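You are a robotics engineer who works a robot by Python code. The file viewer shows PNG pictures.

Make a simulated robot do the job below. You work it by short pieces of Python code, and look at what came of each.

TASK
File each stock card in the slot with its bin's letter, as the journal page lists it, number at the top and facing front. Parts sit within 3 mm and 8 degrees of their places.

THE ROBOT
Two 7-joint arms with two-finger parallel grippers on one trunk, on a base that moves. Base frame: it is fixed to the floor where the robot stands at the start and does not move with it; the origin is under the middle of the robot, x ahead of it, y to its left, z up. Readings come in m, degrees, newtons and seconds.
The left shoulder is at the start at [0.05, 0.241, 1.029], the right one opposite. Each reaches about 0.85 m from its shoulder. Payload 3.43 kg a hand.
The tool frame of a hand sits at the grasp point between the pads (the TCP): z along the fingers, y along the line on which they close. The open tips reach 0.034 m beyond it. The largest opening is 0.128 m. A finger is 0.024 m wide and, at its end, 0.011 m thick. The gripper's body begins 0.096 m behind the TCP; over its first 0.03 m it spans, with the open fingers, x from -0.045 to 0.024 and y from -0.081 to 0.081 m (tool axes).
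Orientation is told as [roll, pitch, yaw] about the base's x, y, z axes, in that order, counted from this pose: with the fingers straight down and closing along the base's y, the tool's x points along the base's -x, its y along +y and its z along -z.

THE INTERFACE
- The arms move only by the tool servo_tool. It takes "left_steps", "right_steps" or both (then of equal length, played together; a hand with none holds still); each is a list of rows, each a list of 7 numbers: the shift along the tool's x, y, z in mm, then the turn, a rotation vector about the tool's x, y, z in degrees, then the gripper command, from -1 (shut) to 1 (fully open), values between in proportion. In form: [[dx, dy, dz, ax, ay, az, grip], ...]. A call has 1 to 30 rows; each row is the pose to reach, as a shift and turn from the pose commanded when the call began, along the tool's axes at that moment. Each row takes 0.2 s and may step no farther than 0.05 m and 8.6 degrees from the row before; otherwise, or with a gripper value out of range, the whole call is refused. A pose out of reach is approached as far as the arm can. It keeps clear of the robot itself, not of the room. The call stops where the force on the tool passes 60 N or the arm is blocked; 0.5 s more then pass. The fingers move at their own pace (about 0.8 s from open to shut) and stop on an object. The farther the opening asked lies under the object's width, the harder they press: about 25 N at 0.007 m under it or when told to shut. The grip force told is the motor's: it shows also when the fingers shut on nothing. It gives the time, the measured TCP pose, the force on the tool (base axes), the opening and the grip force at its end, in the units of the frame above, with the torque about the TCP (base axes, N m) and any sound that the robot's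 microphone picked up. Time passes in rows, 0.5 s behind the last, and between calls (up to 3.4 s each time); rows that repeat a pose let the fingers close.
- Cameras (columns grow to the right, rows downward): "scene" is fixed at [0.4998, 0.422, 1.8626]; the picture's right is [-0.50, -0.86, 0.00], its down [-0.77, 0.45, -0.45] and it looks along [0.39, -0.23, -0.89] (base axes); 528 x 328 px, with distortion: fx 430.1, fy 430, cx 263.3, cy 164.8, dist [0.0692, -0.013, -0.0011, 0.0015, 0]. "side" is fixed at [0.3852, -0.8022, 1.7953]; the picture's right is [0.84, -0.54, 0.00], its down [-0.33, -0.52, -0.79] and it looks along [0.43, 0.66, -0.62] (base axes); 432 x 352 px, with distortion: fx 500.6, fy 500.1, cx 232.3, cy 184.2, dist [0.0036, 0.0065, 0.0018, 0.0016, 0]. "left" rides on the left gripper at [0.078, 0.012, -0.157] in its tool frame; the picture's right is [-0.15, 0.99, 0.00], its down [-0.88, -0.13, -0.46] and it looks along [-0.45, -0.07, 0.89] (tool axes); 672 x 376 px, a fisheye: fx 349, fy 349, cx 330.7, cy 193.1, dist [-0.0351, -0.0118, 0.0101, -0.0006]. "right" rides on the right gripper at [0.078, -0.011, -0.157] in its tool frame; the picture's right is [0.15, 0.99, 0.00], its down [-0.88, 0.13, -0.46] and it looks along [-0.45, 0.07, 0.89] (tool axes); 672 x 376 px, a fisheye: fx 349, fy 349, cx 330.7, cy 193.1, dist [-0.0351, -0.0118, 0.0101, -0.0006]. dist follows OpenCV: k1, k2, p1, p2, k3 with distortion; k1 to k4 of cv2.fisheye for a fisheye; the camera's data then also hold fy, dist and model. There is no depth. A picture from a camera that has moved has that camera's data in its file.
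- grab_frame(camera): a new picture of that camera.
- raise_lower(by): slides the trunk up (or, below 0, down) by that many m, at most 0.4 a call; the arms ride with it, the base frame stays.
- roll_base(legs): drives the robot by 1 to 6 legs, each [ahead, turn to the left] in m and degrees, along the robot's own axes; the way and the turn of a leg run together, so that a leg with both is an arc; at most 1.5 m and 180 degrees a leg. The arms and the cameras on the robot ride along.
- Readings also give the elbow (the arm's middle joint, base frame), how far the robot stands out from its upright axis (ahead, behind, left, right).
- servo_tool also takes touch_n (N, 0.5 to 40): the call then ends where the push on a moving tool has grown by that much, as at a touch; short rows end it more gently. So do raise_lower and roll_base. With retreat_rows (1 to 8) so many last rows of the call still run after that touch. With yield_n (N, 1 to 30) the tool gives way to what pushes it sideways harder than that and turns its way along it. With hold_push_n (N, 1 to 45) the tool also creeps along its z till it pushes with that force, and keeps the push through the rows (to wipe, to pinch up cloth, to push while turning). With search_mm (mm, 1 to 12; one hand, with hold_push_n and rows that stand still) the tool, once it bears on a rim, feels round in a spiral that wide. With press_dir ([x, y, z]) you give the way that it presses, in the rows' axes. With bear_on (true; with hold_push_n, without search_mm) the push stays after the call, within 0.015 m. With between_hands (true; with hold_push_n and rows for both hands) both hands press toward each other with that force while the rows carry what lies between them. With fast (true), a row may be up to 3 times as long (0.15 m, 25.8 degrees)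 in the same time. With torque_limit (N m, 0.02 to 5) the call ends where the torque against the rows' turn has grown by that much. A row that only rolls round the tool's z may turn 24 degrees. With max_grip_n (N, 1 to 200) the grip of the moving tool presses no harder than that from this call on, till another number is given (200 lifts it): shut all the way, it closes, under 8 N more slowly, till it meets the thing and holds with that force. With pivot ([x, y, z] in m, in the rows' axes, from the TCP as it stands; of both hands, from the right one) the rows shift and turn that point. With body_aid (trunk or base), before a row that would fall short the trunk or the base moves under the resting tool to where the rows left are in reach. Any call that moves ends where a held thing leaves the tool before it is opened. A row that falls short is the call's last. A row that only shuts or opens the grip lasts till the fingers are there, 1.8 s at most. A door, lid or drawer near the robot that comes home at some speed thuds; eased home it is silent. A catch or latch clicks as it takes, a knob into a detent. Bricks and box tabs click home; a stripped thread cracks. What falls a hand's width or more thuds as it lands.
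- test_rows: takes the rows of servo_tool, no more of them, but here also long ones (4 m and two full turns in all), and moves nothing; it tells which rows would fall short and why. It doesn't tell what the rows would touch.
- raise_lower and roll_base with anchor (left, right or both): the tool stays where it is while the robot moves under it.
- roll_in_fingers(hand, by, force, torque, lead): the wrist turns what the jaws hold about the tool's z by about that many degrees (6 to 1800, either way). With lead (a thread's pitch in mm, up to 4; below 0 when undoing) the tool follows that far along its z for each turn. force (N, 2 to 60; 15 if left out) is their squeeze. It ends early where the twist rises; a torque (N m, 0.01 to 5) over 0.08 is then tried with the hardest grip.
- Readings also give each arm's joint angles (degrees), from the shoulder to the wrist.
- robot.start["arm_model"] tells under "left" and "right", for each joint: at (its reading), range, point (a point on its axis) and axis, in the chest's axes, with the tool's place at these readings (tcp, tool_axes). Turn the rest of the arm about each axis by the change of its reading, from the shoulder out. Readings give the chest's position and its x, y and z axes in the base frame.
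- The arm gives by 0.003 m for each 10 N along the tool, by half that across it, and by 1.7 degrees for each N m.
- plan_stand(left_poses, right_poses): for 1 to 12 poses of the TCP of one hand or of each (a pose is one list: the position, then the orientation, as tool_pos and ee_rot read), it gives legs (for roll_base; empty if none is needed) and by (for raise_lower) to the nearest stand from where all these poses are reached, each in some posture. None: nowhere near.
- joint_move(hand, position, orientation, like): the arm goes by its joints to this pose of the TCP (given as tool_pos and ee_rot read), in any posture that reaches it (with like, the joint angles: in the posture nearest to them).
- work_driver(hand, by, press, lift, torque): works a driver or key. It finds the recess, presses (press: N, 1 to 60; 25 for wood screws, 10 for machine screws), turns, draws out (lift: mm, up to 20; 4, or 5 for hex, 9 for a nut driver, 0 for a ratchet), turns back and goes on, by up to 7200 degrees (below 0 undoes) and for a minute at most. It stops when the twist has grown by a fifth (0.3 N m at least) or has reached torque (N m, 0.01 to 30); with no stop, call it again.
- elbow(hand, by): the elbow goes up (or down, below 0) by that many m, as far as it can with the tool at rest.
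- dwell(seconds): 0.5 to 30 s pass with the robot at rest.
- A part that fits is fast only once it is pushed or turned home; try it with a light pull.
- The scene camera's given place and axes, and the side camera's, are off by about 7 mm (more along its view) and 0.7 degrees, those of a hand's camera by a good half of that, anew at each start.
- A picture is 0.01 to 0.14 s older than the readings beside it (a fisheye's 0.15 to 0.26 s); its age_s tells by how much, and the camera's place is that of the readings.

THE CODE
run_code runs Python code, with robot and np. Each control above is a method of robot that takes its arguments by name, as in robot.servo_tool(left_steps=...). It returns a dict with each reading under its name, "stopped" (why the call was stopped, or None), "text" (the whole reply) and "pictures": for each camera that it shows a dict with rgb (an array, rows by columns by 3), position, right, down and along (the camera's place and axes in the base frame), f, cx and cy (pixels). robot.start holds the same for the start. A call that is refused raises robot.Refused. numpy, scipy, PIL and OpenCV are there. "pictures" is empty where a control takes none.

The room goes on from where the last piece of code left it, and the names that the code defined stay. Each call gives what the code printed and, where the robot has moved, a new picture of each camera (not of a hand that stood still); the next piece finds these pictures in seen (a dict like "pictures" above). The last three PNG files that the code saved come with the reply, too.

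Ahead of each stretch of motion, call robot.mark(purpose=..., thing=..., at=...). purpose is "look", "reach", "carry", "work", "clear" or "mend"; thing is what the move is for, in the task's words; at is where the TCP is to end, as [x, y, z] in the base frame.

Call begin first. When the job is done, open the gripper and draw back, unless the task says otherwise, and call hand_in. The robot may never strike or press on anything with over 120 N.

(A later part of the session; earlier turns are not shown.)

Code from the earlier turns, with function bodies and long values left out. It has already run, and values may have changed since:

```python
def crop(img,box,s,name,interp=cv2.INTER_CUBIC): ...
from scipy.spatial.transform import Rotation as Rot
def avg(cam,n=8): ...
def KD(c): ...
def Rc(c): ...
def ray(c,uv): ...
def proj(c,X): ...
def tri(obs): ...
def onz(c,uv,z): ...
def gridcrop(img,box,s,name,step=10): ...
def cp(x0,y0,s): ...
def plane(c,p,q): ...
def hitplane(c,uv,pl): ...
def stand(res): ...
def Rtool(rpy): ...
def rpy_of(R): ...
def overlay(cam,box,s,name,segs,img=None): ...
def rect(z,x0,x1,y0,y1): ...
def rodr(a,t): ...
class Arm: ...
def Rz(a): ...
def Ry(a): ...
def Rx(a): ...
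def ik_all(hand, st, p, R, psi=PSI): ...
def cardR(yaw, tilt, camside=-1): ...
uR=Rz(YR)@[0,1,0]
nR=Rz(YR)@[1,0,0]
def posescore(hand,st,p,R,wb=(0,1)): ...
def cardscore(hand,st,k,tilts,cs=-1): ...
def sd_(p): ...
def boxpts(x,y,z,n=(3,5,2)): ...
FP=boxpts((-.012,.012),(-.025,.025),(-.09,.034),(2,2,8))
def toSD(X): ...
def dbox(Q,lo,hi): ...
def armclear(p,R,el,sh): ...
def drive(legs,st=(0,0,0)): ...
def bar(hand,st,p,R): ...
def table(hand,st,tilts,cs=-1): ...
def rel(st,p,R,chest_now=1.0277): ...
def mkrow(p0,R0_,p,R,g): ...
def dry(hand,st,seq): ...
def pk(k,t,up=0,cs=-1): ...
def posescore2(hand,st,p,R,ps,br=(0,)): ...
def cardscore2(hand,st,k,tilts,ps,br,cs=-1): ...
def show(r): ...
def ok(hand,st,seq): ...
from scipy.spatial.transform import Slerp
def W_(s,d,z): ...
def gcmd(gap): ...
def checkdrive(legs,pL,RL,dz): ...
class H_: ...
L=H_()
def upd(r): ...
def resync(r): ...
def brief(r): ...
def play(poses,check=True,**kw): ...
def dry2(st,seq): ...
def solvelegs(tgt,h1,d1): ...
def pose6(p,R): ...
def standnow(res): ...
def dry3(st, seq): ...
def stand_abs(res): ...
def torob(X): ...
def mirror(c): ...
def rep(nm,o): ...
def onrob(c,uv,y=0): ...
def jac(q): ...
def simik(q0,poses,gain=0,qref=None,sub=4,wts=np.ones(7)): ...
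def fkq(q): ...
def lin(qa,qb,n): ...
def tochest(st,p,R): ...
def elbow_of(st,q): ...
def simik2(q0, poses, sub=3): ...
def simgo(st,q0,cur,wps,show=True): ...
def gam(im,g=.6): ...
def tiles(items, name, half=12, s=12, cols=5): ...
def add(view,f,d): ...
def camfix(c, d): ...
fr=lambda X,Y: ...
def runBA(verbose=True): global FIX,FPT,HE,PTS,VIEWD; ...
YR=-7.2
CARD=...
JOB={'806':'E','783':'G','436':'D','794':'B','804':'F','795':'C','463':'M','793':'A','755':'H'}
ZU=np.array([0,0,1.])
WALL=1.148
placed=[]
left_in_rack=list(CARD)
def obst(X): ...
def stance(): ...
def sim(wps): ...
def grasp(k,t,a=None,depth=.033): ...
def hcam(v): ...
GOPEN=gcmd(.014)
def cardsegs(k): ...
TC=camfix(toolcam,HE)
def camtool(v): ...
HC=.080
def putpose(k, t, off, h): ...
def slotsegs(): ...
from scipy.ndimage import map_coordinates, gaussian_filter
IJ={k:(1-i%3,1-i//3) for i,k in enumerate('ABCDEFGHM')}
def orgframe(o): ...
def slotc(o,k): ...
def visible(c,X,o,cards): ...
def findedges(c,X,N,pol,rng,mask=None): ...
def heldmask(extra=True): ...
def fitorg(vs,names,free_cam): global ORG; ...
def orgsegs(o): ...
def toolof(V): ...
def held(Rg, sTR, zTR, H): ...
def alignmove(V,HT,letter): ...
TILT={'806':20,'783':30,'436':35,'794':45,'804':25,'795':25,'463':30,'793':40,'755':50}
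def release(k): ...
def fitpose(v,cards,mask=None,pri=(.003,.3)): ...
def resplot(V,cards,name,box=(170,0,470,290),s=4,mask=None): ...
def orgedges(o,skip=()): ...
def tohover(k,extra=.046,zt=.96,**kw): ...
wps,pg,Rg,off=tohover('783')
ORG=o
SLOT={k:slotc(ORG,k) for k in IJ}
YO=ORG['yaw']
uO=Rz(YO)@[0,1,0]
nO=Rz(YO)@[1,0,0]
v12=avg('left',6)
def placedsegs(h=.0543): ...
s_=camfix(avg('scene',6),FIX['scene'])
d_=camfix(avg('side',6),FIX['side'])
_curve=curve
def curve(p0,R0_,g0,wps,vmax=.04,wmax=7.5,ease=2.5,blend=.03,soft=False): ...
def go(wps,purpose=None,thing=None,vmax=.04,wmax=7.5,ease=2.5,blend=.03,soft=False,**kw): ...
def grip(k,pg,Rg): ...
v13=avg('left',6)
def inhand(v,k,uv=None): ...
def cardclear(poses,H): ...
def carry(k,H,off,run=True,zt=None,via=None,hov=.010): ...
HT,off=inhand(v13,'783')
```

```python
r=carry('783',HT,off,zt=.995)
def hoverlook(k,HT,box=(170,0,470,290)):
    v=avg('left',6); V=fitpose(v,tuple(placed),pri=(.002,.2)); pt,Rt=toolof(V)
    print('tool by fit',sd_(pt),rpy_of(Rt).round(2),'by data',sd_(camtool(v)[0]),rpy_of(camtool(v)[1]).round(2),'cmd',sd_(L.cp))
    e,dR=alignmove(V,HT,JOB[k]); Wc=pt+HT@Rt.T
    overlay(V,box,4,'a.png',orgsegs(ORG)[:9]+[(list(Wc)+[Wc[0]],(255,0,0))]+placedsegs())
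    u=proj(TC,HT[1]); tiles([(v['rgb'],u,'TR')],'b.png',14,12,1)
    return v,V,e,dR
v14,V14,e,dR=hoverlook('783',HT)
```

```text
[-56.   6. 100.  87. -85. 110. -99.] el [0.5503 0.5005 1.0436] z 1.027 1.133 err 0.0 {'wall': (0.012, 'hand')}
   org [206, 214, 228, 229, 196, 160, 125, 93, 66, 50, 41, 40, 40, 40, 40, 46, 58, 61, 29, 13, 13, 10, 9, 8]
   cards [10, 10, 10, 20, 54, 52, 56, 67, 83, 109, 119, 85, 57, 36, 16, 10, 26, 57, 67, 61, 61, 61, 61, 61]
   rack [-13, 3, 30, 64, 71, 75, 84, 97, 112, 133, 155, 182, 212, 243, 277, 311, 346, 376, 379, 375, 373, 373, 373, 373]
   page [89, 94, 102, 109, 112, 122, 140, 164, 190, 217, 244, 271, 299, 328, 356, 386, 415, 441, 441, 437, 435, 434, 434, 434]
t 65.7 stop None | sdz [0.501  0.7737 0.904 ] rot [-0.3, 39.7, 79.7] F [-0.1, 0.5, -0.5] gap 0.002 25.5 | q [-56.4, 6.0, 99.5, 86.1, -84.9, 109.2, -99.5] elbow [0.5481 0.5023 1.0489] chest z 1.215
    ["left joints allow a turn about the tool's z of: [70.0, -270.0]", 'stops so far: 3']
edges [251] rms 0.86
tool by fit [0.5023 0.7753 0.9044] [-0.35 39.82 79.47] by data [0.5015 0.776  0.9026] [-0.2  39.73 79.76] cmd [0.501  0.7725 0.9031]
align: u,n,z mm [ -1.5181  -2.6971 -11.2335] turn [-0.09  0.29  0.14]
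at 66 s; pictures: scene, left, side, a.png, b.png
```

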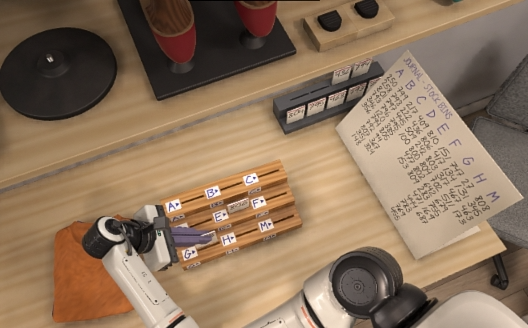

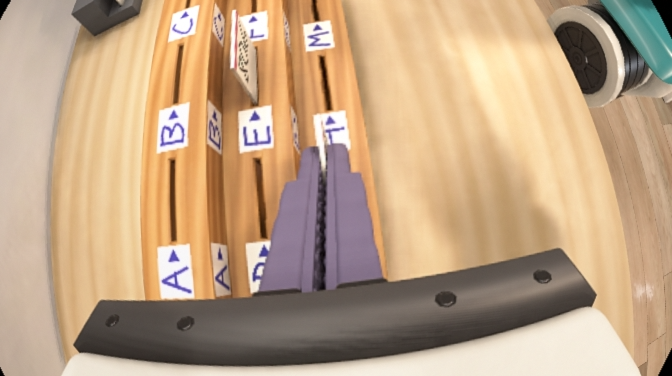

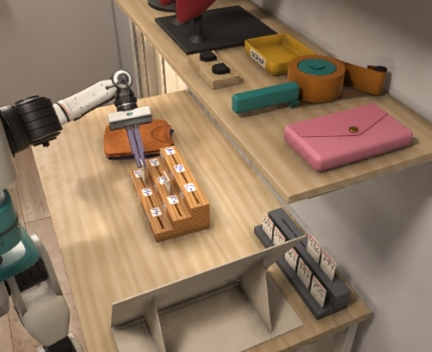

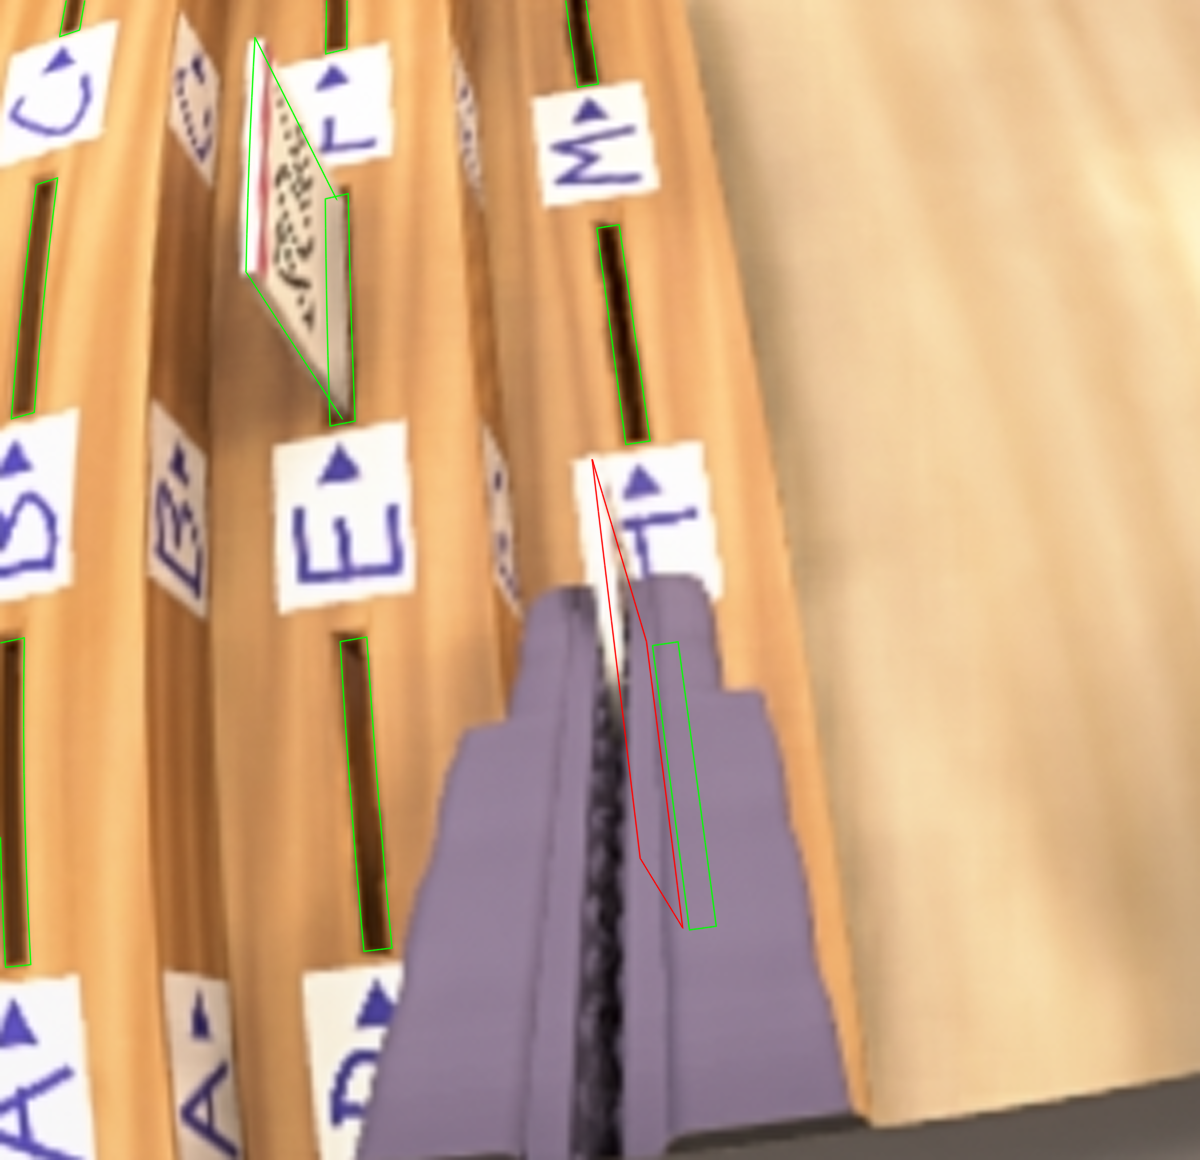

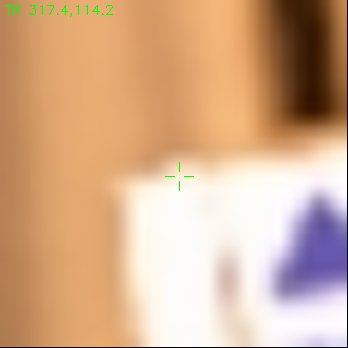

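```python
def insert(k,e,dR,depth=.0262):
    Rn=dR@L.cR; p0=L.cp.copy(); base=p0+np.array([e[0],e[1],0]); h=-e[2]
    hs=[h*.8,h*.55,h*.3,.001,-.0015,-.004,-.007,-.011,-.015,-.019,-.022,-.0245,-depth]
    poses=[(p0+(base-p0)*min(1,(i+1)/2*1.2)-(h-x)*ZU,Rn,-1.) for i,x in enumerate(hs)]
    robot.mark(purpose='carry',thing=f'stock card {k} into slot {JOB[k]}',at=[float(v) for v in poses[-1][0]])
    r=play(poses,touch_n=2.5); print('hover',h,'went down',p0[2]-L.p[2])
    return r
def seatlook(k,HT):
    v=avg('left',6); V=fitpose(v,tuple(placed)+(JOB[k],),pri=(.002,.2)); e,dR=alignmove(V,HT,JOB[k]); pt,Rt=toolof(V); Wc=pt+HT@Rt.T
    tiles([(v['rgb'],proj(TC,HT[1]),'TR')],'b.png',14,12,1)
    return v,V,e
r=insert('783',e,dR); v15,V15,e2=seatlook('783',HT)
```

```text
t 67.5 stop stopped in row 7 (left hand): the force on the tool changed by as much as was asked; the commanded pose now lies on the row's line, as far along as the tool got | sdz [0.5003 0.7698 0.891 ] rot [0.2, 39.9, 80.1] F [0.0, 0.2, 0.6] gap 0.002 25.1 | q [-55.7, 5.3, 98.2, 85.8, -85.7, 108.3, -100.5] elbow [0.5501 0.4967 1.0438] chest z 1.215
    ["left joints allow a turn about the tool's z of: [70.0, -270.0]", 'stops so far: 3', "stopped in row 7 (left hand): the force on the tool changed by as much as was asked; the commanded pose now lies on the row's line, as far along as the tool got"]
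hover 0.0112334999421565 went down 0.012145739708256276
edges [238] rms 0.79
align: u,n,z mm [0.4146 1.0453 2.0642] turn [-0.09 -0.13 -0.01]
at 68 s; pictures: scene, left, side, b.png
```

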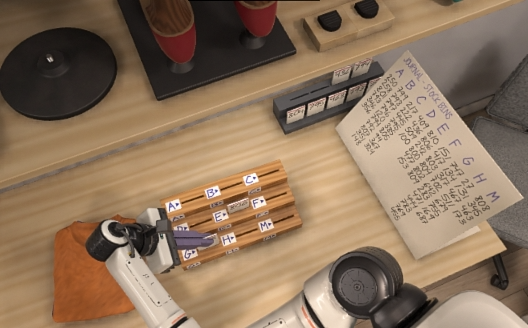

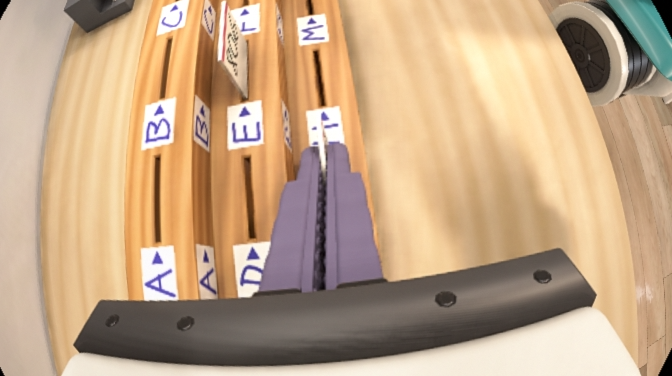

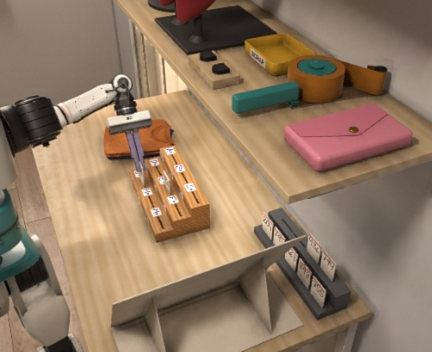

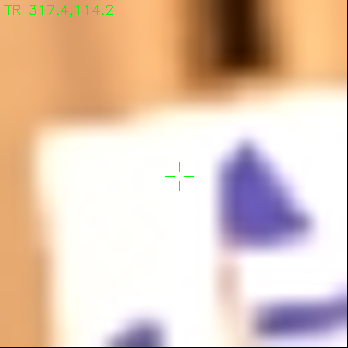

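```python
pl=L.log[-1]; L.cp=pl[0]+np.array([e[0],e[1],0])-.0131*ZU; L.cR=dR@pl[1]
print(sd_(L.cp),rpy_of(L.cR))
def insert_rows(k,poses,purpose='carry'):
    robot.mark(purpose=purpose,thing=f'stock card {k} into slot {JOB[k]}',at=[float(v) for v in poses[-1][0]])
    c0=L.cp.copy(); m0=L.p.copy(); r=play(poses,touch_n=3.0)
    if r['stopped']: L.cp=np.array([poses[-1][0][0],poses[-1][0][1],c0[2]+L.p[2]-m0[2]]); L.cR=poses[-1][1]
    print('went down',m0[2]-L.p[2]); return r
base=L.cp+np.array([e2[0],e2[1],0])
poses=[(base+z*ZU,L.cR,-1.) for z in (.001,.0005,-.001,-.003,-.006,-.010,-.014,-.018,-.021,-.023,-.0245)]
r=insert_rows('783',poses,'mend'); v16,V16,e3=seatlook('783',HT)
```

```text
[0.4996 0.7697 0.89  ] [ 0.3527 40.1396 80.1893]
t 70.6 stop stopped in row 11 (left hand): the force on the tool changed by as much as was asked; the commanded pose now lies on the row's line, as far along as the tool got | sdz [0.5008 0.771  0.8669] rot [0.2, 40.0, 80.0] F [-0.5, -0.7, 0.6] gap 0.002 24.7 | q [-54.6, 5.5, 96.0, 83.0, -87.5, 106.3, -103.5] elbow [0.5453 0.4978 1.04  ] chest z 1.215
    ["left joints allow a turn about the tool's z of: [60.0, -270.0]", 'stops so far: 3', "stopped in row 11 (left hand): the force on the tool changed by as much as was asked; the commanded pose now lies on the row's line, as far along as the tool got"]
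went down 0.02410000000000001
edges [216] rms 0.97
align: u,n,z mm [-0.591  -0.5274 25.7215] turn [-0.01 -0.1   0.03]
at 71 s; pictures: scene, left, side, b.png
```

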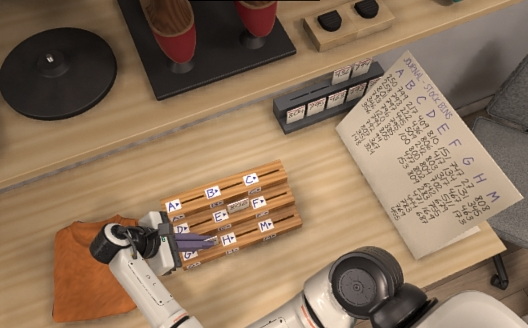

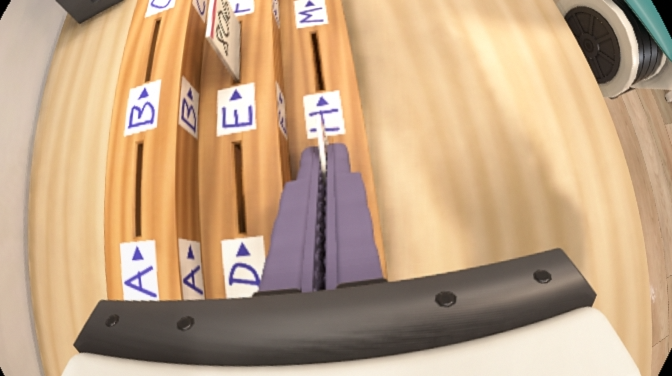

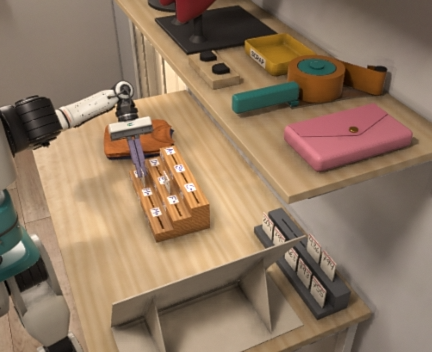

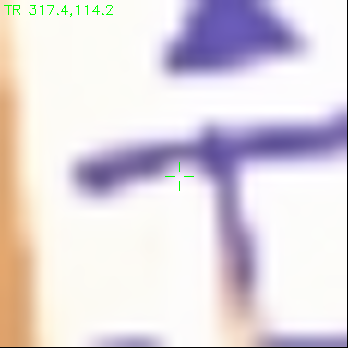

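```python
def fetch(k,zt=.96,run=True,**kw):
    # from a filed card straight to the grasp of the next one
    pg,Rg,off=grasp(k,TILT[k],**kw); pg=pg+PICKFF; ph=pg+.046*ZU; p0=L.cp.copy(); zt=max(zt,p0[2]+.045)
    wps=[(p0+.036*ZU,L.cR,GOPEN,.01),(np.array([p0[0],p0[1],zt]),L.cR,GOPEN,.04),(W_(max(.17,ph@uR+.06),ph@nR-.04,max(zt,ph[2]+.006)),Rg,GOPEN,.08),(ph+.004*ZU,Rg,GOPEN,.02),(ph-.006*ZU,Rg,GOPEN)]
    sim(wps); poses=curve(L.cp,L.cR,GOPEN,wps,ease=3,soft=True)
    out={}
    for p,R,g in poses:
        for kk,v in obst(p+FP@R.T).items(): out.setdefault(kk,[]).append(round(float(v.min())*1000))
    for kk in ('org','cards','page'): print('  ',kk,out[kk])
    if run:
        robot.mark(purpose='reach',thing=f'stock card {k}',at=[float(v) for v in pg]); r=play(poses)
    return pg,Rg
PICKFF=-.0005*nR-.0005*uR
FP=np.vstack([boxpts((-.012,.012),(-.018,.018),(-.01,.034),(2,2,4)),boxpts((-.012,.012),(-.03,.03),(-.09,-.01),(2,2,5))])
r=release('783')
pg,Rg=fetch('436',run=False)
```

```text
t 71.3 stop None | sdz [0.5008 0.7709 0.8669] rot [0.2, 40.0, 80.0] F [-0.6, 0.8, -0.1] gap 0.0144 0.1 | q [-54.6, 5.5, 96.0, 83.0, -87.5, 106.3, -103.5] elbow [0.5453 0.4978 1.04  ] chest z 1.215
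    ["left joints allow a turn about the tool's z of: [60.0, -270.0]", 'stops so far: 3']
[ 27.  69.  -3.  41. -85.  70. -63.] el [0.2891 0.8041 1.1236] z 1.04 1.131 err 0.0 {'wall': (0.013, 'hand'), 'org': (0.058, 'hand')}
   org [-2, 13, 45, 64, 55, 52, 52, 52, 52, 52, 55, 66, 91, 118, 144, 172, 199, 227, 250, 262, 260, 259, 259]
   cards [12, 12, 20, 48, 39, 24, 23, 39, 68, 94, 125, 104, 78, 64, 64, 62, 56, 30, 21, 21, 18, 18, 18]
   page [447, 450, 458, 456, 429, 401, 373, 346, 319, 293, 267, 241, 214, 187, 160, 134, 110, 91, 84, 83, 83, 83, 83]
at 71 s; pictures: scene, left, side
```

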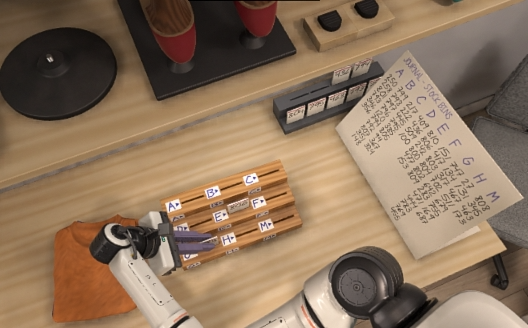

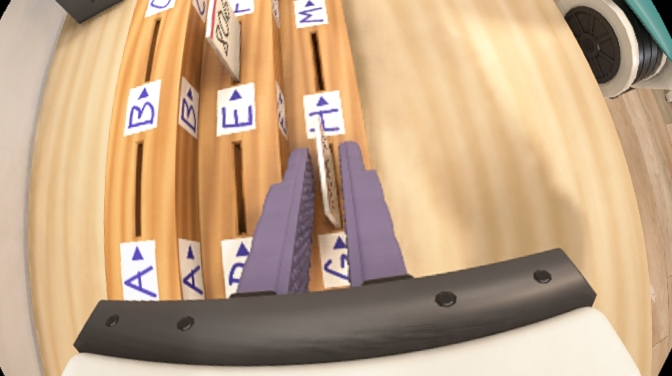

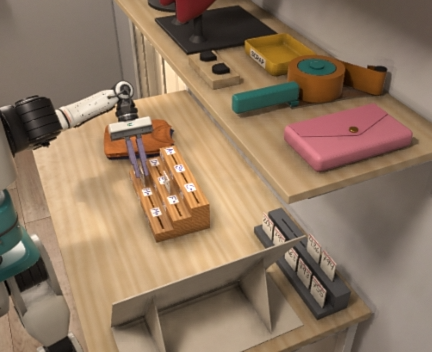

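```python
def flow(p0,R0_,g0,wps,acc=.012,wmax=7.5,soft=False):
    # wps: (p,R,g,blend,vmax of the leg that ends here); lengths per 0.2 s row
    Ps=[np.array(p0)]+[np.array(w[0],float) for w in wps]; Rs=[R0_]+[w[1] for w in wps]; Gs=[g0]+[w[2] for w in wps]; bl=[0]+[w[3] for w in wps]; n=len(Ps)
    sl=Slerp(np.arange(n),Rot.from_matrix(np.array(Rs)))
    def at(t): i=min(int(t),n-2); f=t-i; return Ps[i]*(1-f)+Ps[i+1]*f
    Ls=[max(np.linalg.norm(Ps[i+1]-Ps[i]),1e-6) for i in range(n-1)]
    ts=np.linspace(0,n-1,300*(n-1)+1); X=np.array([at(t) for t in ts])
    for i in range(1,n-1):
        if bl[i]<=0: continue
        fa=min(.5,bl[i]/Ls[i-1]); fb=min(.5,bl[i]/Ls[i]); m=(ts>=i-fa)&(ts<=i+fb); u=np.where(ts[m]<i,.5*(ts[m]-i+fa)/fa,.5+.5*(ts[m]-i)/fb)[:,None]
        X[m]=(1-u)**2*at(i-fa)+2*u*(1-u)*Ps[i]+u**2*at(i+fb)
    RR_=sl(ts); dth=np.degrees((RR_[:-1].inv()*RR_[1:]).magnitude()); ds=np.maximum(np.maximum(np.linalg.norm(np.diff(X,axis=0),axis=1),dth/wmax*.04),1e-9)
    v=np.array([wps[min(int(t),n-2)][4] for t in ts],float); v[0]=v[-1]=0
    for i in range(1,len(v)): v[i]=min(v[i],np.sqrt(v[i-1]**2+2*acc*ds[i-1]))
    for i in range(len(v)-2,-1,-1): v[i]=min(v[i],np.sqrt(v[i+1]**2+2*acc*.7*ds[i]))
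    T=np.r_[0,np.cumsum(2*ds/(v[:-1]+v[1:]))]; N=int(np.ceil(T[-1])); tt=np.clip(np.interp(np.arange(1,N+1)/N*T[-1],T,ts),0,n-1); tt[-1]=n-1
    ps=[(np.array([np.interp(t,ts,X[:,j]) for j in range(3)]),sl([t])[0].as_matrix(),float(np.interp(t,np.arange(n),Gs))) for t in tt]
    if soft:
        (pa,Ra,ga),(pb,Rb,gb)=ps[-2],ps[-1]; s2=Slerp([0,1],Rot.from_matrix([Ra,Rb])); ps=ps[:-1]+[(pa+(pb-pa)*f,s2([f])[0].as_matrix(),gb) for f in (.8,.98)]+[ps[-1]]
    return ps
def obst(X):
    Q=toSD(X); e=np.array([-.1524,.26])/np.hypot(.1524,.26)
    Qp=np.c_[(Q[:,0]-.027)*e[0]+(Q[:,2]-.783)*e[1],Q[:,1],(Q[:,0]-.027)*e[1]-(Q[:,2]-.783)*e[0]]
    c0,u,n=orgframe(ORG); O=np.c_[(X-c0)@u,(X-c0)@n,X[:,2]-c0[2]]
    o=dict(shelf=dbox(Q,(-.28,.808,1.297),(2,1.2,1.6)),wall=WALL-Q[:,1],page=dbox(Qp,(0,.54,-.004),(.303,.965,0)),table=dbox(Q,(-.2,.48,0),(1.1,1.14,.783)),
      org=np.minimum.reduce([dbox(O,(-.141,-.081+.054*i,-.1),(.178,.082,-.03+.03*i)) for i in range(3)]),
      rack=np.minimum(dbox(Q,(-.168,1.002,.7),(.168,1.09,.801)),dbox(Q,(-.168,1.046,.7),(.168,1.09,.844))))
    oc=lambda k: np.array([IJ[k][0]*.1002,IJ[k][1]*.0541,IJ[k][1]*.03])
    bs=[dbox(O,oc(k)-[.028,.003,.01],oc(k)+[.028,.003,.055]) for k in placed]+[dbox(Q,np.array(CARD[k])-[.027,.001,.06],np.array(CARD[k])+[.027,.001,0]) for k in left_in_rack]
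    if bs: o['cards']=np.minimum.reduce(bs)
    return o
def checkposes(poses,pts,keys=('org','cards','rack','page')):
    st=stance(); qs,e=simik2(L.r['left_joint angles'],[tochest(st,p,R) for p,R,g in poses],3); els=np.array([elbow_of(st,x) for x in qs])
    sh=np.array([st[0],st[1],st[3]])+Rz(st[2])@[.05,.2412,0]; cl=[armclear(p,R,el,sh) for (p,R,g),el in zip(poses,els)]
    worst={k:min(c[k] for c in cl) for k in cl[0]}
    print(len(poses),'rows; q',qs[-1].round(0),'max J2',qs[:,1].max().round(0),'elbow z',els[:,2].min().round(3),els[:,2].max().round(3),'err',e.max().round(4),{k:v for k,v in worst.items() if v[0]<.05})
    out={}
    for p,R,g in poses:
        for kk,v in obst(p+pts@R.T).items(): out.setdefault(kk,[]).append(round(float(v.min())*1000))
    for kk in keys:
        if kk in out and min(out[kk])<40: print('  ',kk,out[kk])
    return qs[:,1].max()<82 and e.max()<.001 and min(v[0] for v in worst.values())>.004
def fetch(k,zt=.96,run=True,**kw):
    pg,Rg,off=grasp(k,TILT[k],**kw); pg=pg+PICKFF; p0=L.cp.copy(); zt=max(zt,p0[2]+.05); ph=pg+.058*ZU
    wps=[(p0+.036*ZU,L.cR,GOPEN,.005,.025),(np.array([p0[0],p0[1],zt]),L.cR,GOPEN,.04,.035),(W_(max(.17,ph@uR+.05),ph@nR-.04,max(zt,ph[2])),Rg,GOPEN,.08,.042),
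         (ph+.02*uR,Rg,GOPEN,.02,.035),(pg+.038*ZU,Rg,GOPEN,.01,.016),(pg,Rg,GOPEN,0,.014)]
    poses=flow(L.cp,L.cR,GOPEN,wps); good=checkposes(poses,FP)
    if run and good:
        robot.mark(purpose='reach',thing=f'stock card {k}',at=[float(v) for v in pg]); r=play(poses)
        return r
    print('not run')
def close(k):
    r=play([(L.cp,L.cR,-1.0)]); left_in_rack.remove(k)
    v=avg('left',6); print('by data',sd_(camtool(v)[0]),rpy_of(camtool(v)[1]).round(2),'cmd',sd_(L.cp),rpy_of(L.cR).round(2))
    overlay(hcam(v),(270,0,430,290),4,'a.png',sum([cardsegs(x) for x in left_in_rack+[k]],[]))
    return (v,*inhand(v,k))
r=fetch('436')
if r and not r['stopped']: vg,HT,off=close('436')
```

```text
25 rows; q [ 29.  65.  -5.  35. -84.  67. -69.] max J2 74.0 elbow z 1.04 1.137 err 0.0 {'wall': (0.013, 'hand')}
   org [11, 17, 40, 72, 66, 55, 54, 55, 55, 56, 65, 83, 111, 138, 161, 187, 212, 236, 254, 263, 266, 263, 257, 252, 251]
   cards [13, 13, 19, 48, 51, 33, 30, 43, 71, 101, 131, 101, 76, 68, 68, 67, 61, 41, 29, 26, 19, 17, 16, 16, 16]
   rack [373, 376, 381, 386, 358, 321, 284, 249, 215, 180, 148, 117, 94, 87, 86, 86, 86, 86, 86, 82, 71, 58, 44, 32, 28]
t 76.7 stop None | sdz [-0.0185  1.0645  0.907 ] rot [-0.2, 42.0, 82.4] F [0.0, 0.5, -0.5] gap 0.0144 0.0 | q [28.3, 66.0, -5.7, 35.2, -83.1, 67.4, -69.2] elbow [0.2763 0.7988 1.1125] chest z 1.2161
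    ["left joints allow a turn about the tool's z of: [100.0, -240.0]", 'stops so far: 3']
t 77.2 stop None | sdz [-0.019   1.0651  0.908 ] rot [-0.2, 42.0, 82.4] F [-0.2, 0.6, 0.8] gap 0.0021 24.6 | q [28.2, 66.0, -5.7, 35.3, -83.1, 67.4, -69.0] elbow [0.2768 0.8022 1.1153] chest z 1.2161
    ["left joints allow a turn about the tool's z of: [100.0, -240.0]", 'stops so far: 3']
by data [-0.0187  1.0666  0.9077] [-0.1  41.94 82.42] cmd [-0.0173  1.0655  0.9056] [ 0.  42.  82.8]
corner px [318.5 118.7] model [318.6 120. ] contrast 48.0
TR from tool: s,d,z -0.0406 -0.0002 -0.0024 centre -0.013599999999999998
at 77 s; pictures: scene, left, side, a.png
```

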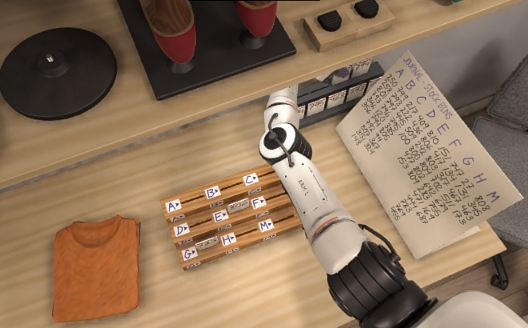

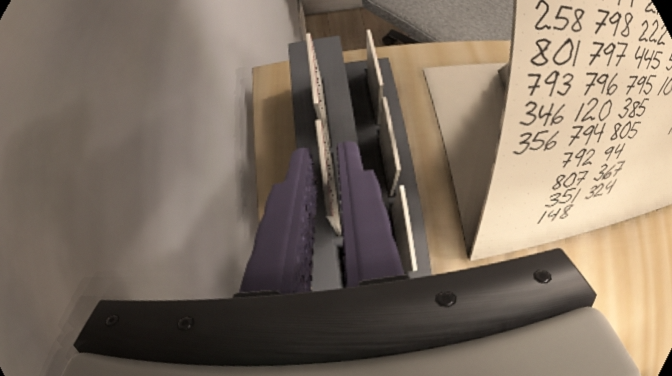

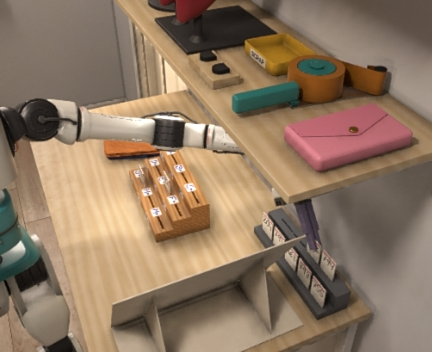

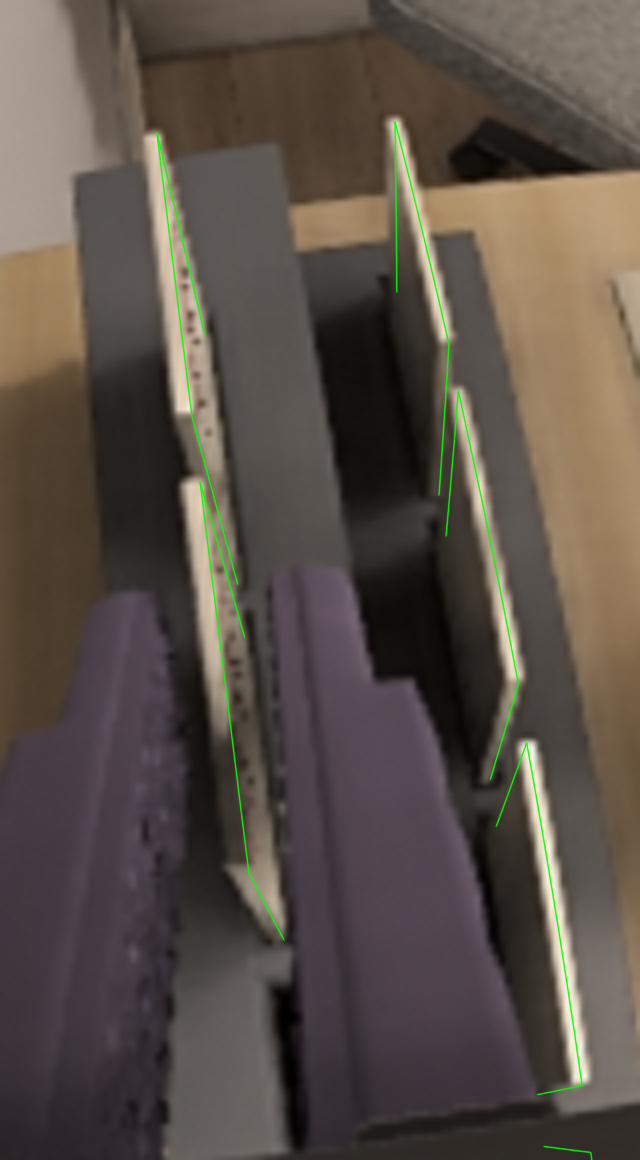

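```python
vg=avg('left',6); print(sd_(camtool(vg)[0])); HT,off=inhand(vg,'436'); tiles([(vg['rgb'],proj(TC,HT[1]),'TR')],'c.png',30,6,1)
PUTFF=-.0018*nR-.0007*uR
def carry(k,H,off,run=True,zt=.985,via=None,hov=.008):
    t=TILT[k]; ph,Rh=putpose(k,t,off,hov); ph=ph+PUTFF; p0=L.cp.copy(); Rg=L.cR
    Rh=Rz(YO-YR)@cardR(YR,t)
    wps=[(p0+.024*ZU,Rg,-1,.003,.014)]+(via if via is not None else [(np.array([p0[0],p0[1],zt]),Rg,-1,.04,.035)])+[(np.array([ph[0],ph[1],max(zt,ph[2]+.025)]),Rh,-1,.03,.042),(ph+.015*ZU,Rh,-1,0,.03),(ph,Rh,-1,0,.008)]
    poses=flow(L.cp,L.cR,-1,wps,soft=True)
    e=np.vstack([np.linspace(H[2],H[3],7),np.linspace(H[1],H[2],5),np.linspace(H[0],H[3],5),FP]); good=checkposes(poses,e)
    if run and good:
        robot.mark(purpose='carry',thing=f'stock card {k} to slot {JOB[k]}',at=[float(v) for v in ph]); return play(poses)
    print('not run')
r=carry('436',HT,off,zt=.993)
if r and not r['stopped']: vh,Vh,e,dR=hoverlook('436',HT)
```

```text
[-0.0187  1.0666  0.9077]
corner px [318.5 118.7] model [318.6 120. ] contrast 49.0
TR from tool: s,d,z -0.0406 -0.0002 -0.0024 centre -0.013599999999999998
25 rows; q [-56.  16. 102.  78. -84. 112. -97.] max J2 78.0 elbow z 1.054 1.156 err 0.0001 {'wall': (0.013, 'hand')}
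   org [253, 259, 266, 280, 273, 235, 195, 157, 120, 88, 66, 51, 41, 38, 38, 38, 38, 42, 33, 29, 20, 12, 9, 8, 8]
   cards [11, 11, 11, 11, 35, 49, 48, 51, 61, 73, 94, 125, 101, 76, 57, 39, 22, 34, 44, 44, 44, 44, 44, 44, 44]
   rack [-15, -1, 15, 43, 65, 67, 71, 80, 90, 104, 120, 143, 171, 203, 238, 275, 313, 343, 351, 347, 345, 344, 343, 343, 343]
t 82.5 stop None | sdz [0.4979 0.8257 0.9357] rot [-0.3, 42.0, 79.6] F [-0.5, -0.4, 0.7] gap 0.0021 25.2 | q [-56.6, 16.4, 102.7, 77.4, -84.1, 112.3, -96.8] elbow [0.554  0.5562 1.0593] chest z 1.2164
    ["left joints allow a turn about the tool's z of: [70.0, -270.0]", 'stops so far: 3']
edges [254] rms 0.9
tool by fit [0.4982 0.8268 0.936 ] [-0.23 41.98 79.57] by data [0.4982 0.827  0.9351] [-0.29 41.95 79.6 ] cmd [0.4966 0.8247 0.9333]
align: u,n,z mm [ -0.9176  -0.1975 -10.7038] turn [0.07 0.16 0.1 ]
at 83 s; pictures: scene, left, side, c.png, a.png, b.png
```

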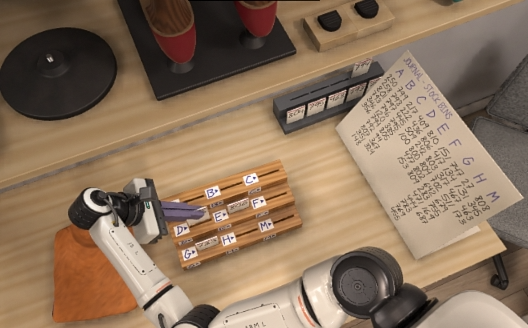

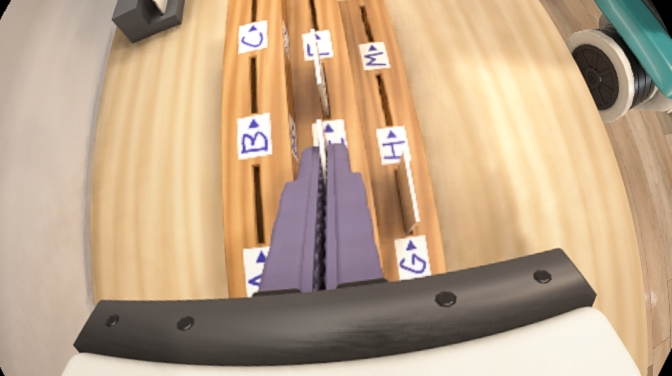

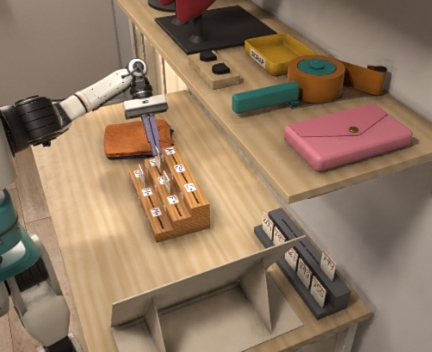

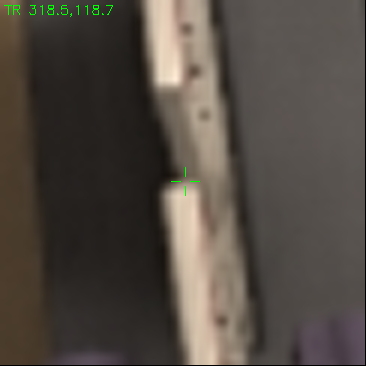

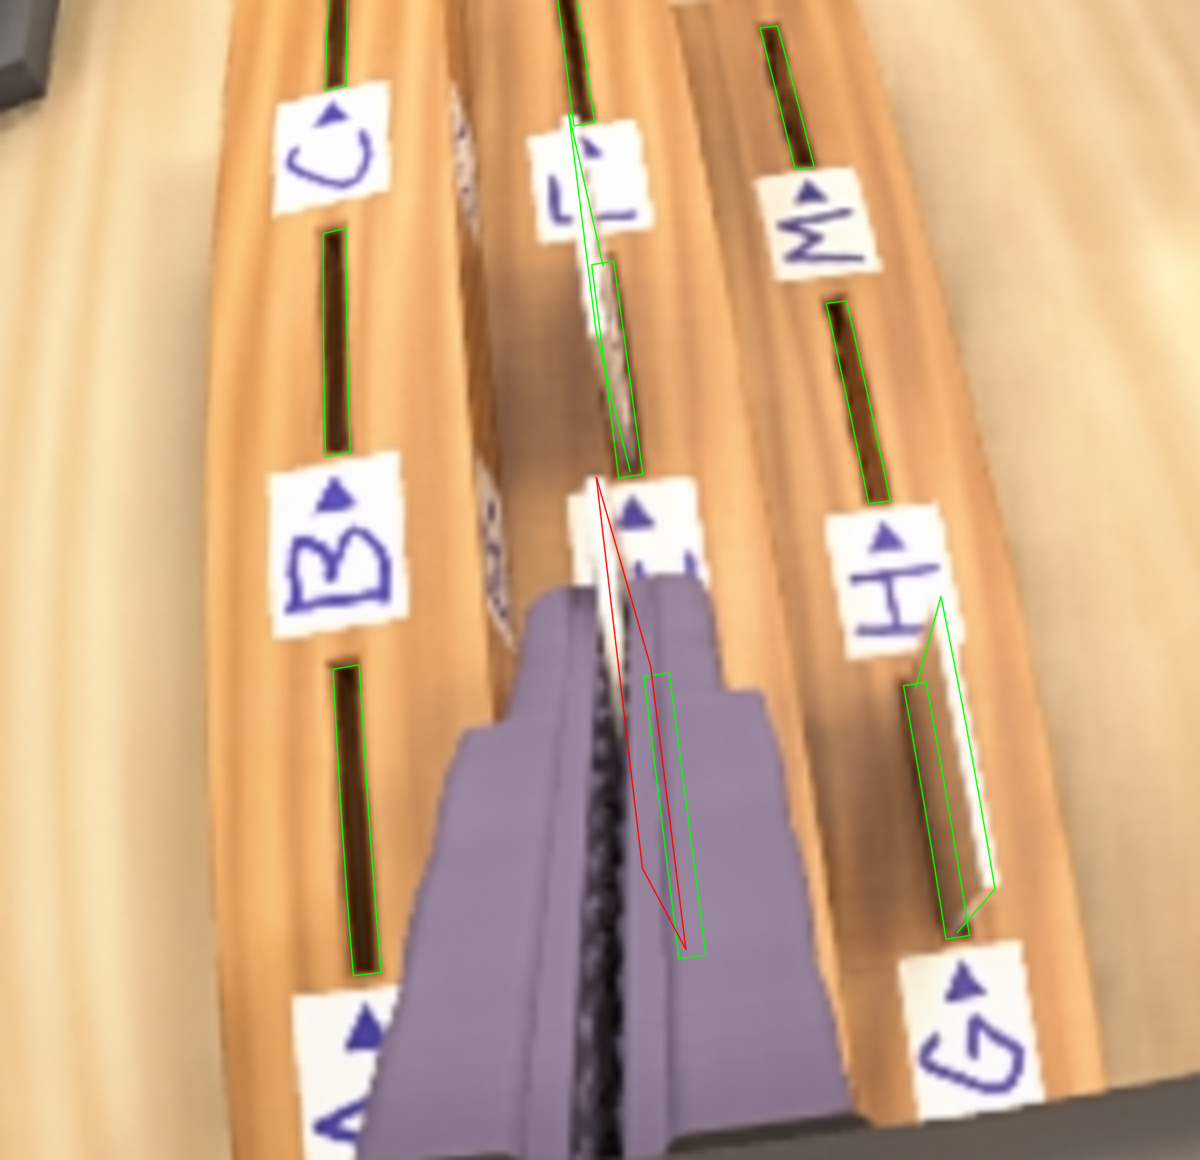

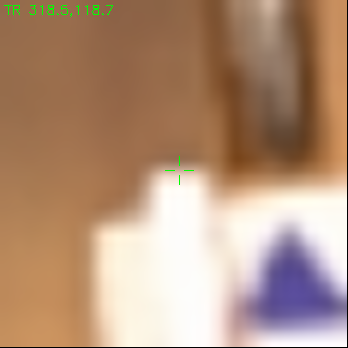

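```python
def offset(V,HT,k):
    pt,Rt=toolof(V); Wc=pt+HT@Rt.T; e=SLOT[JOB[k]]-(Wc[2]+Wc[3])/2; print('offset u,n,z',np.array([e@uO,e@nO,e[2]])*1000); return e
def insert(k,V,HT,gain=.8,depth=.0258,purpose='carry'):
    e=offset(V,HT,k); p0=L.cp.copy(); base=p0+gain*np.array([e[0],e[1],0]); h=-e[2]
    hs=[x for x in (h*.75,h*.45,h*.15) if h>.003]+[x for x in (-.001,-.0035,-.0065,-.0105,-.015,-.019,-.022,-.0245) if x<h]+[-depth]
    poses=[(p0+(base-p0)*min(1,(i+1)*.6)-(h-x)*ZU,L.cR,-1.) for i,x in enumerate(hs)]
    robot.mark(purpose=purpose,thing=f'stock card {k} into slot {JOB[k]}',at=[float(v) for v in poses[-1][0]])
    m0=L.p.copy(); R_=L.cR; r=play(poses,touch_n=5.0)
    if r['stopped']: L.cp=np.array([base[0],base[1],p0[2]+L.p[2]-m0[2]]); L.cR=R_
    print('went down',m0[2]-L.p[2],'of',h+depth); return r
r=insert('436',Vh,HT); vs,Vs,e2=seatlook('436',HT)
```

```text
offset u,n,z [ -0.8598  -0.4134 -10.7137]
t 85.5 stop None | sdz [0.4965 0.8257 0.9001] rot [-0.2, 41.8, 79.6] F [1.5, 1.8, 3.0] gap 0.0021 25.0 | q [-54.6, 15.7, 99.1, 75.0, -86.7, 109.2, -100.8] elbow [0.5483 0.5549 1.0497] chest z 1.2164
    ["left joints allow a turn about the tool's z of: [70.0, -270.0]", 'stops so far: 3']
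went down 0.035599999999999965 of 0.03651374113961632
edges [223] rms 0.93
align: u,n,z mm [ 0.3692 -0.4011 25.7023] turn [-0.13  0.19  0.1 ]
at 86 s; pictures: scene, left, side, b.png
```

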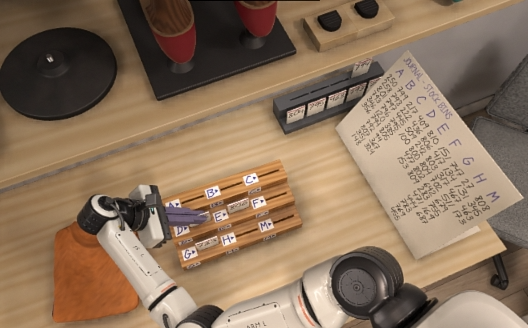

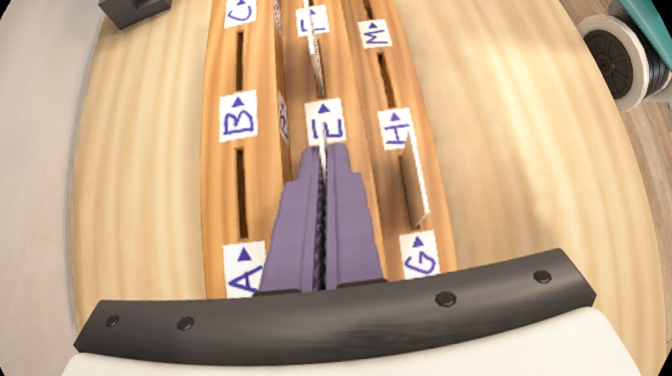

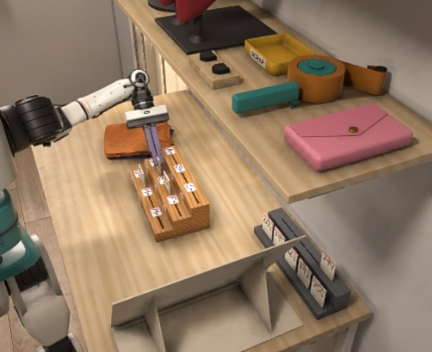

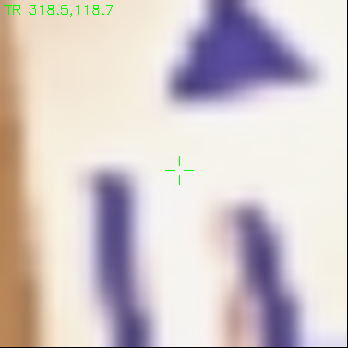

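```python
r=release('436')
r=fetch('794')
if r and not r['stopped']: vg,HT,off=close('794')
```

```text
t 86.3 stop None | sdz [0.4964 0.8248 0.8991] rot [-0.3, 41.9, 79.6] F [0.2, 0.3, -0.4] gap 0.0142 0.1 | q [-54.5, 15.7, 99.0, 74.9, -86.8, 109.1, -101.0] elbow [0.5498 0.5517 1.0464] chest z 1.2164
    ["left joints allow a turn about the tool's z of: [70.0, -270.0]", 'stops so far: 3']
25 rows; q [ 54.  55.  -4.  11. -98.  67. -82.] max J2 66.0 elbow z 1.043 1.129 err 0.0 {'wall': (0.013, 'hand')}
   org [11, 18, 42, 54, 54, 55, 55, 57, 66, 82, 105, 129, 151, 174, 197, 219, 242, 267, 287, 298, 304, 303, 298, 294, 293]
   cards [13, 13, 20, 29, 36, 52, 73, 99, 126, 111, 83, 68, 69, 68, 67, 67, 65, 42, 29, 26, 20, 17, 17, 17, 17]
   rack [347, 352, 360, 337, 300, 264, 227, 190, 157, 124, 99, 88, 86, 86, 86, 86, 86, 86, 86, 82, 72, 58, 45, 32, 28]
t 91.6 stop None | sdz [-0.0803  1.0661  0.9053] rot [-0.3, 47.9, 82.5] F [0.1, 0.6, 0.1] gap 0.0142 0.1 | q [51.1, 56.4, -5.6, 15.3, -95.3, 66.7, -80.0] elbow [0.2025 0.7898 1.1221] chest z 1.2159
    ["left joints allow a turn about the tool's z of: [90.0, -250.0]", 'stops so far: 3']
t 92.4 stop None | sdz [-0.0804  1.0661  0.9054] rot [-0.4, 47.9, 82.4] F [-0.2, 0.2, -0.2] gap 0.0022 25.4 | q [51.0, 56.4, -5.6, 15.4, -95.3, 66.6, -79.9] elbow [0.2025 0.7898 1.1221] chest z 1.2159
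    ["left joints allow a turn about the tool's z of: [90.0, -250.0]", 'stops so far: 3']
by data [-0.0813  1.066   0.9059] [-0.46 47.89 82.38] cmd [-0.08    1.0655  0.904 ] [ 0.  48.  82.8]
corner px [318.8 118.2] model [318.9 119.7] contrast 39.0
TR from tool: s,d,z -0.0425 -0.0001 -0.0006 centre -0.015500000000000003
at 92 s; pictures: scene, left, side, a.png
```

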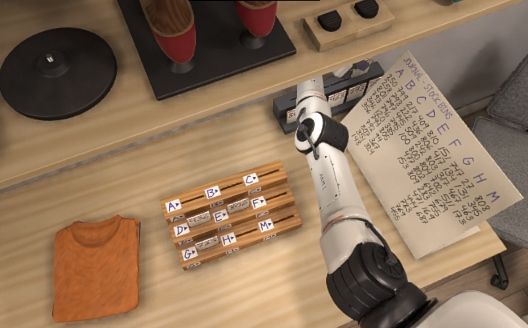

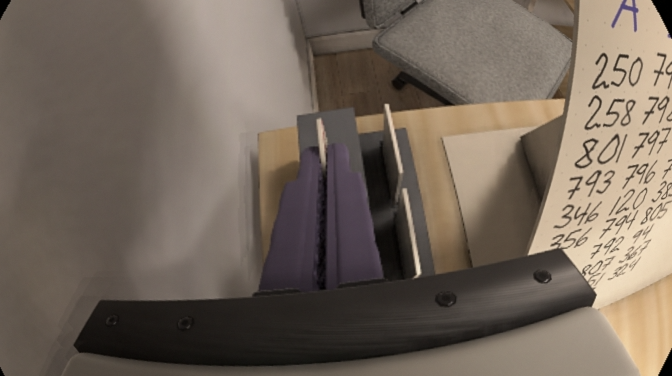

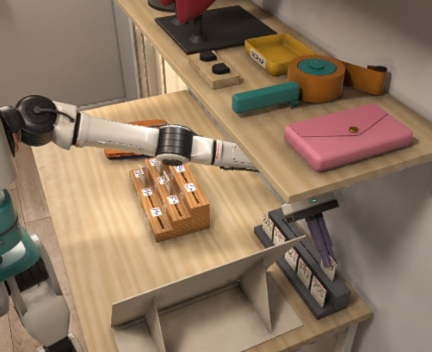

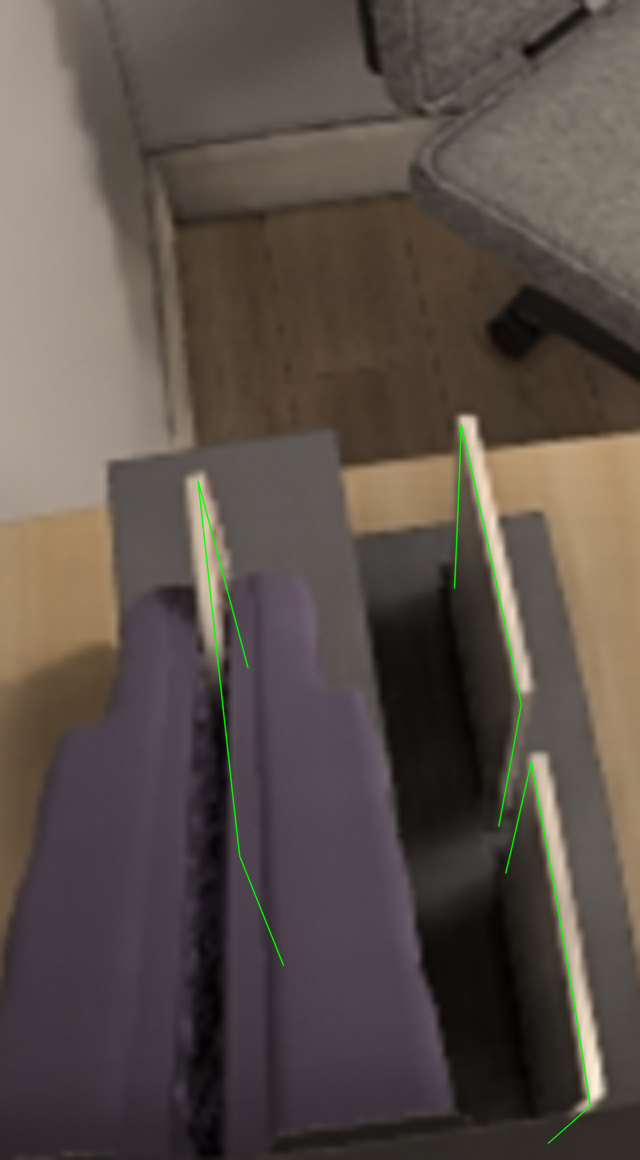

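```python
r=carry('794',HT,off,zt=.985)
if r and not r['stopped']: vh,Vh,e,dR=hoverlook('794',HT)
```

```text
23 rows; q [-51.  23.  98.  84. -79. 107. -82.] max J2 69.0 elbow z 1.041 1.122 err 0.0 {'wall': (0.013, 'hand')}
   org [295, 299, 305, 315, 300, 267, 237, 203, 164, 126, 90, 63, 48, 37, 33, 33, 33, 29, 20, 12, 9, 8, 8]
   cards [28, 37, 42, 47, 51, 44, 42, 44, 51, 61, 74, 89, 115, 109, 82, 67, 57, 50, 49, 48, 45, 45, 45]
   rack [-15, -1, 15, 42, 60, 61, 65, 71, 81, 92, 104, 118, 134, 158, 188, 214, 235, 248, 244, 241, 240, 240, 240]
t 97.2 stop None | sdz [0.3949 0.8741 0.9644] rot [-0.3, 47.9, 79.7] F [0.2, -0.9, 0.6] gap 0.0022 25.3 | q [-51.8, 23.1, 97.9, 84.6, -78.7, 106.2, -81.7] elbow [0.5353 0.5936 1.0428] chest z 1.2161
    ["left joints allow a turn about the tool's z of: [90.0, -250.0]", 'stops so far: 3']
edges [148] rms 1.06
tool by fit [0.3958 0.8761 0.9646] [-0.42 47.81 79.48] by data [0.3943 0.8758 0.9646] [-0.27 47.89 79.7 ] cmd [0.3956 0.8737 0.9615]
align: u,n,z mm [  0.4202  -0.617  -11.036 ] turn [-0.03  0.29  0.03]
at 97 s; pictures: scene, left, side, a.png, b.png
```

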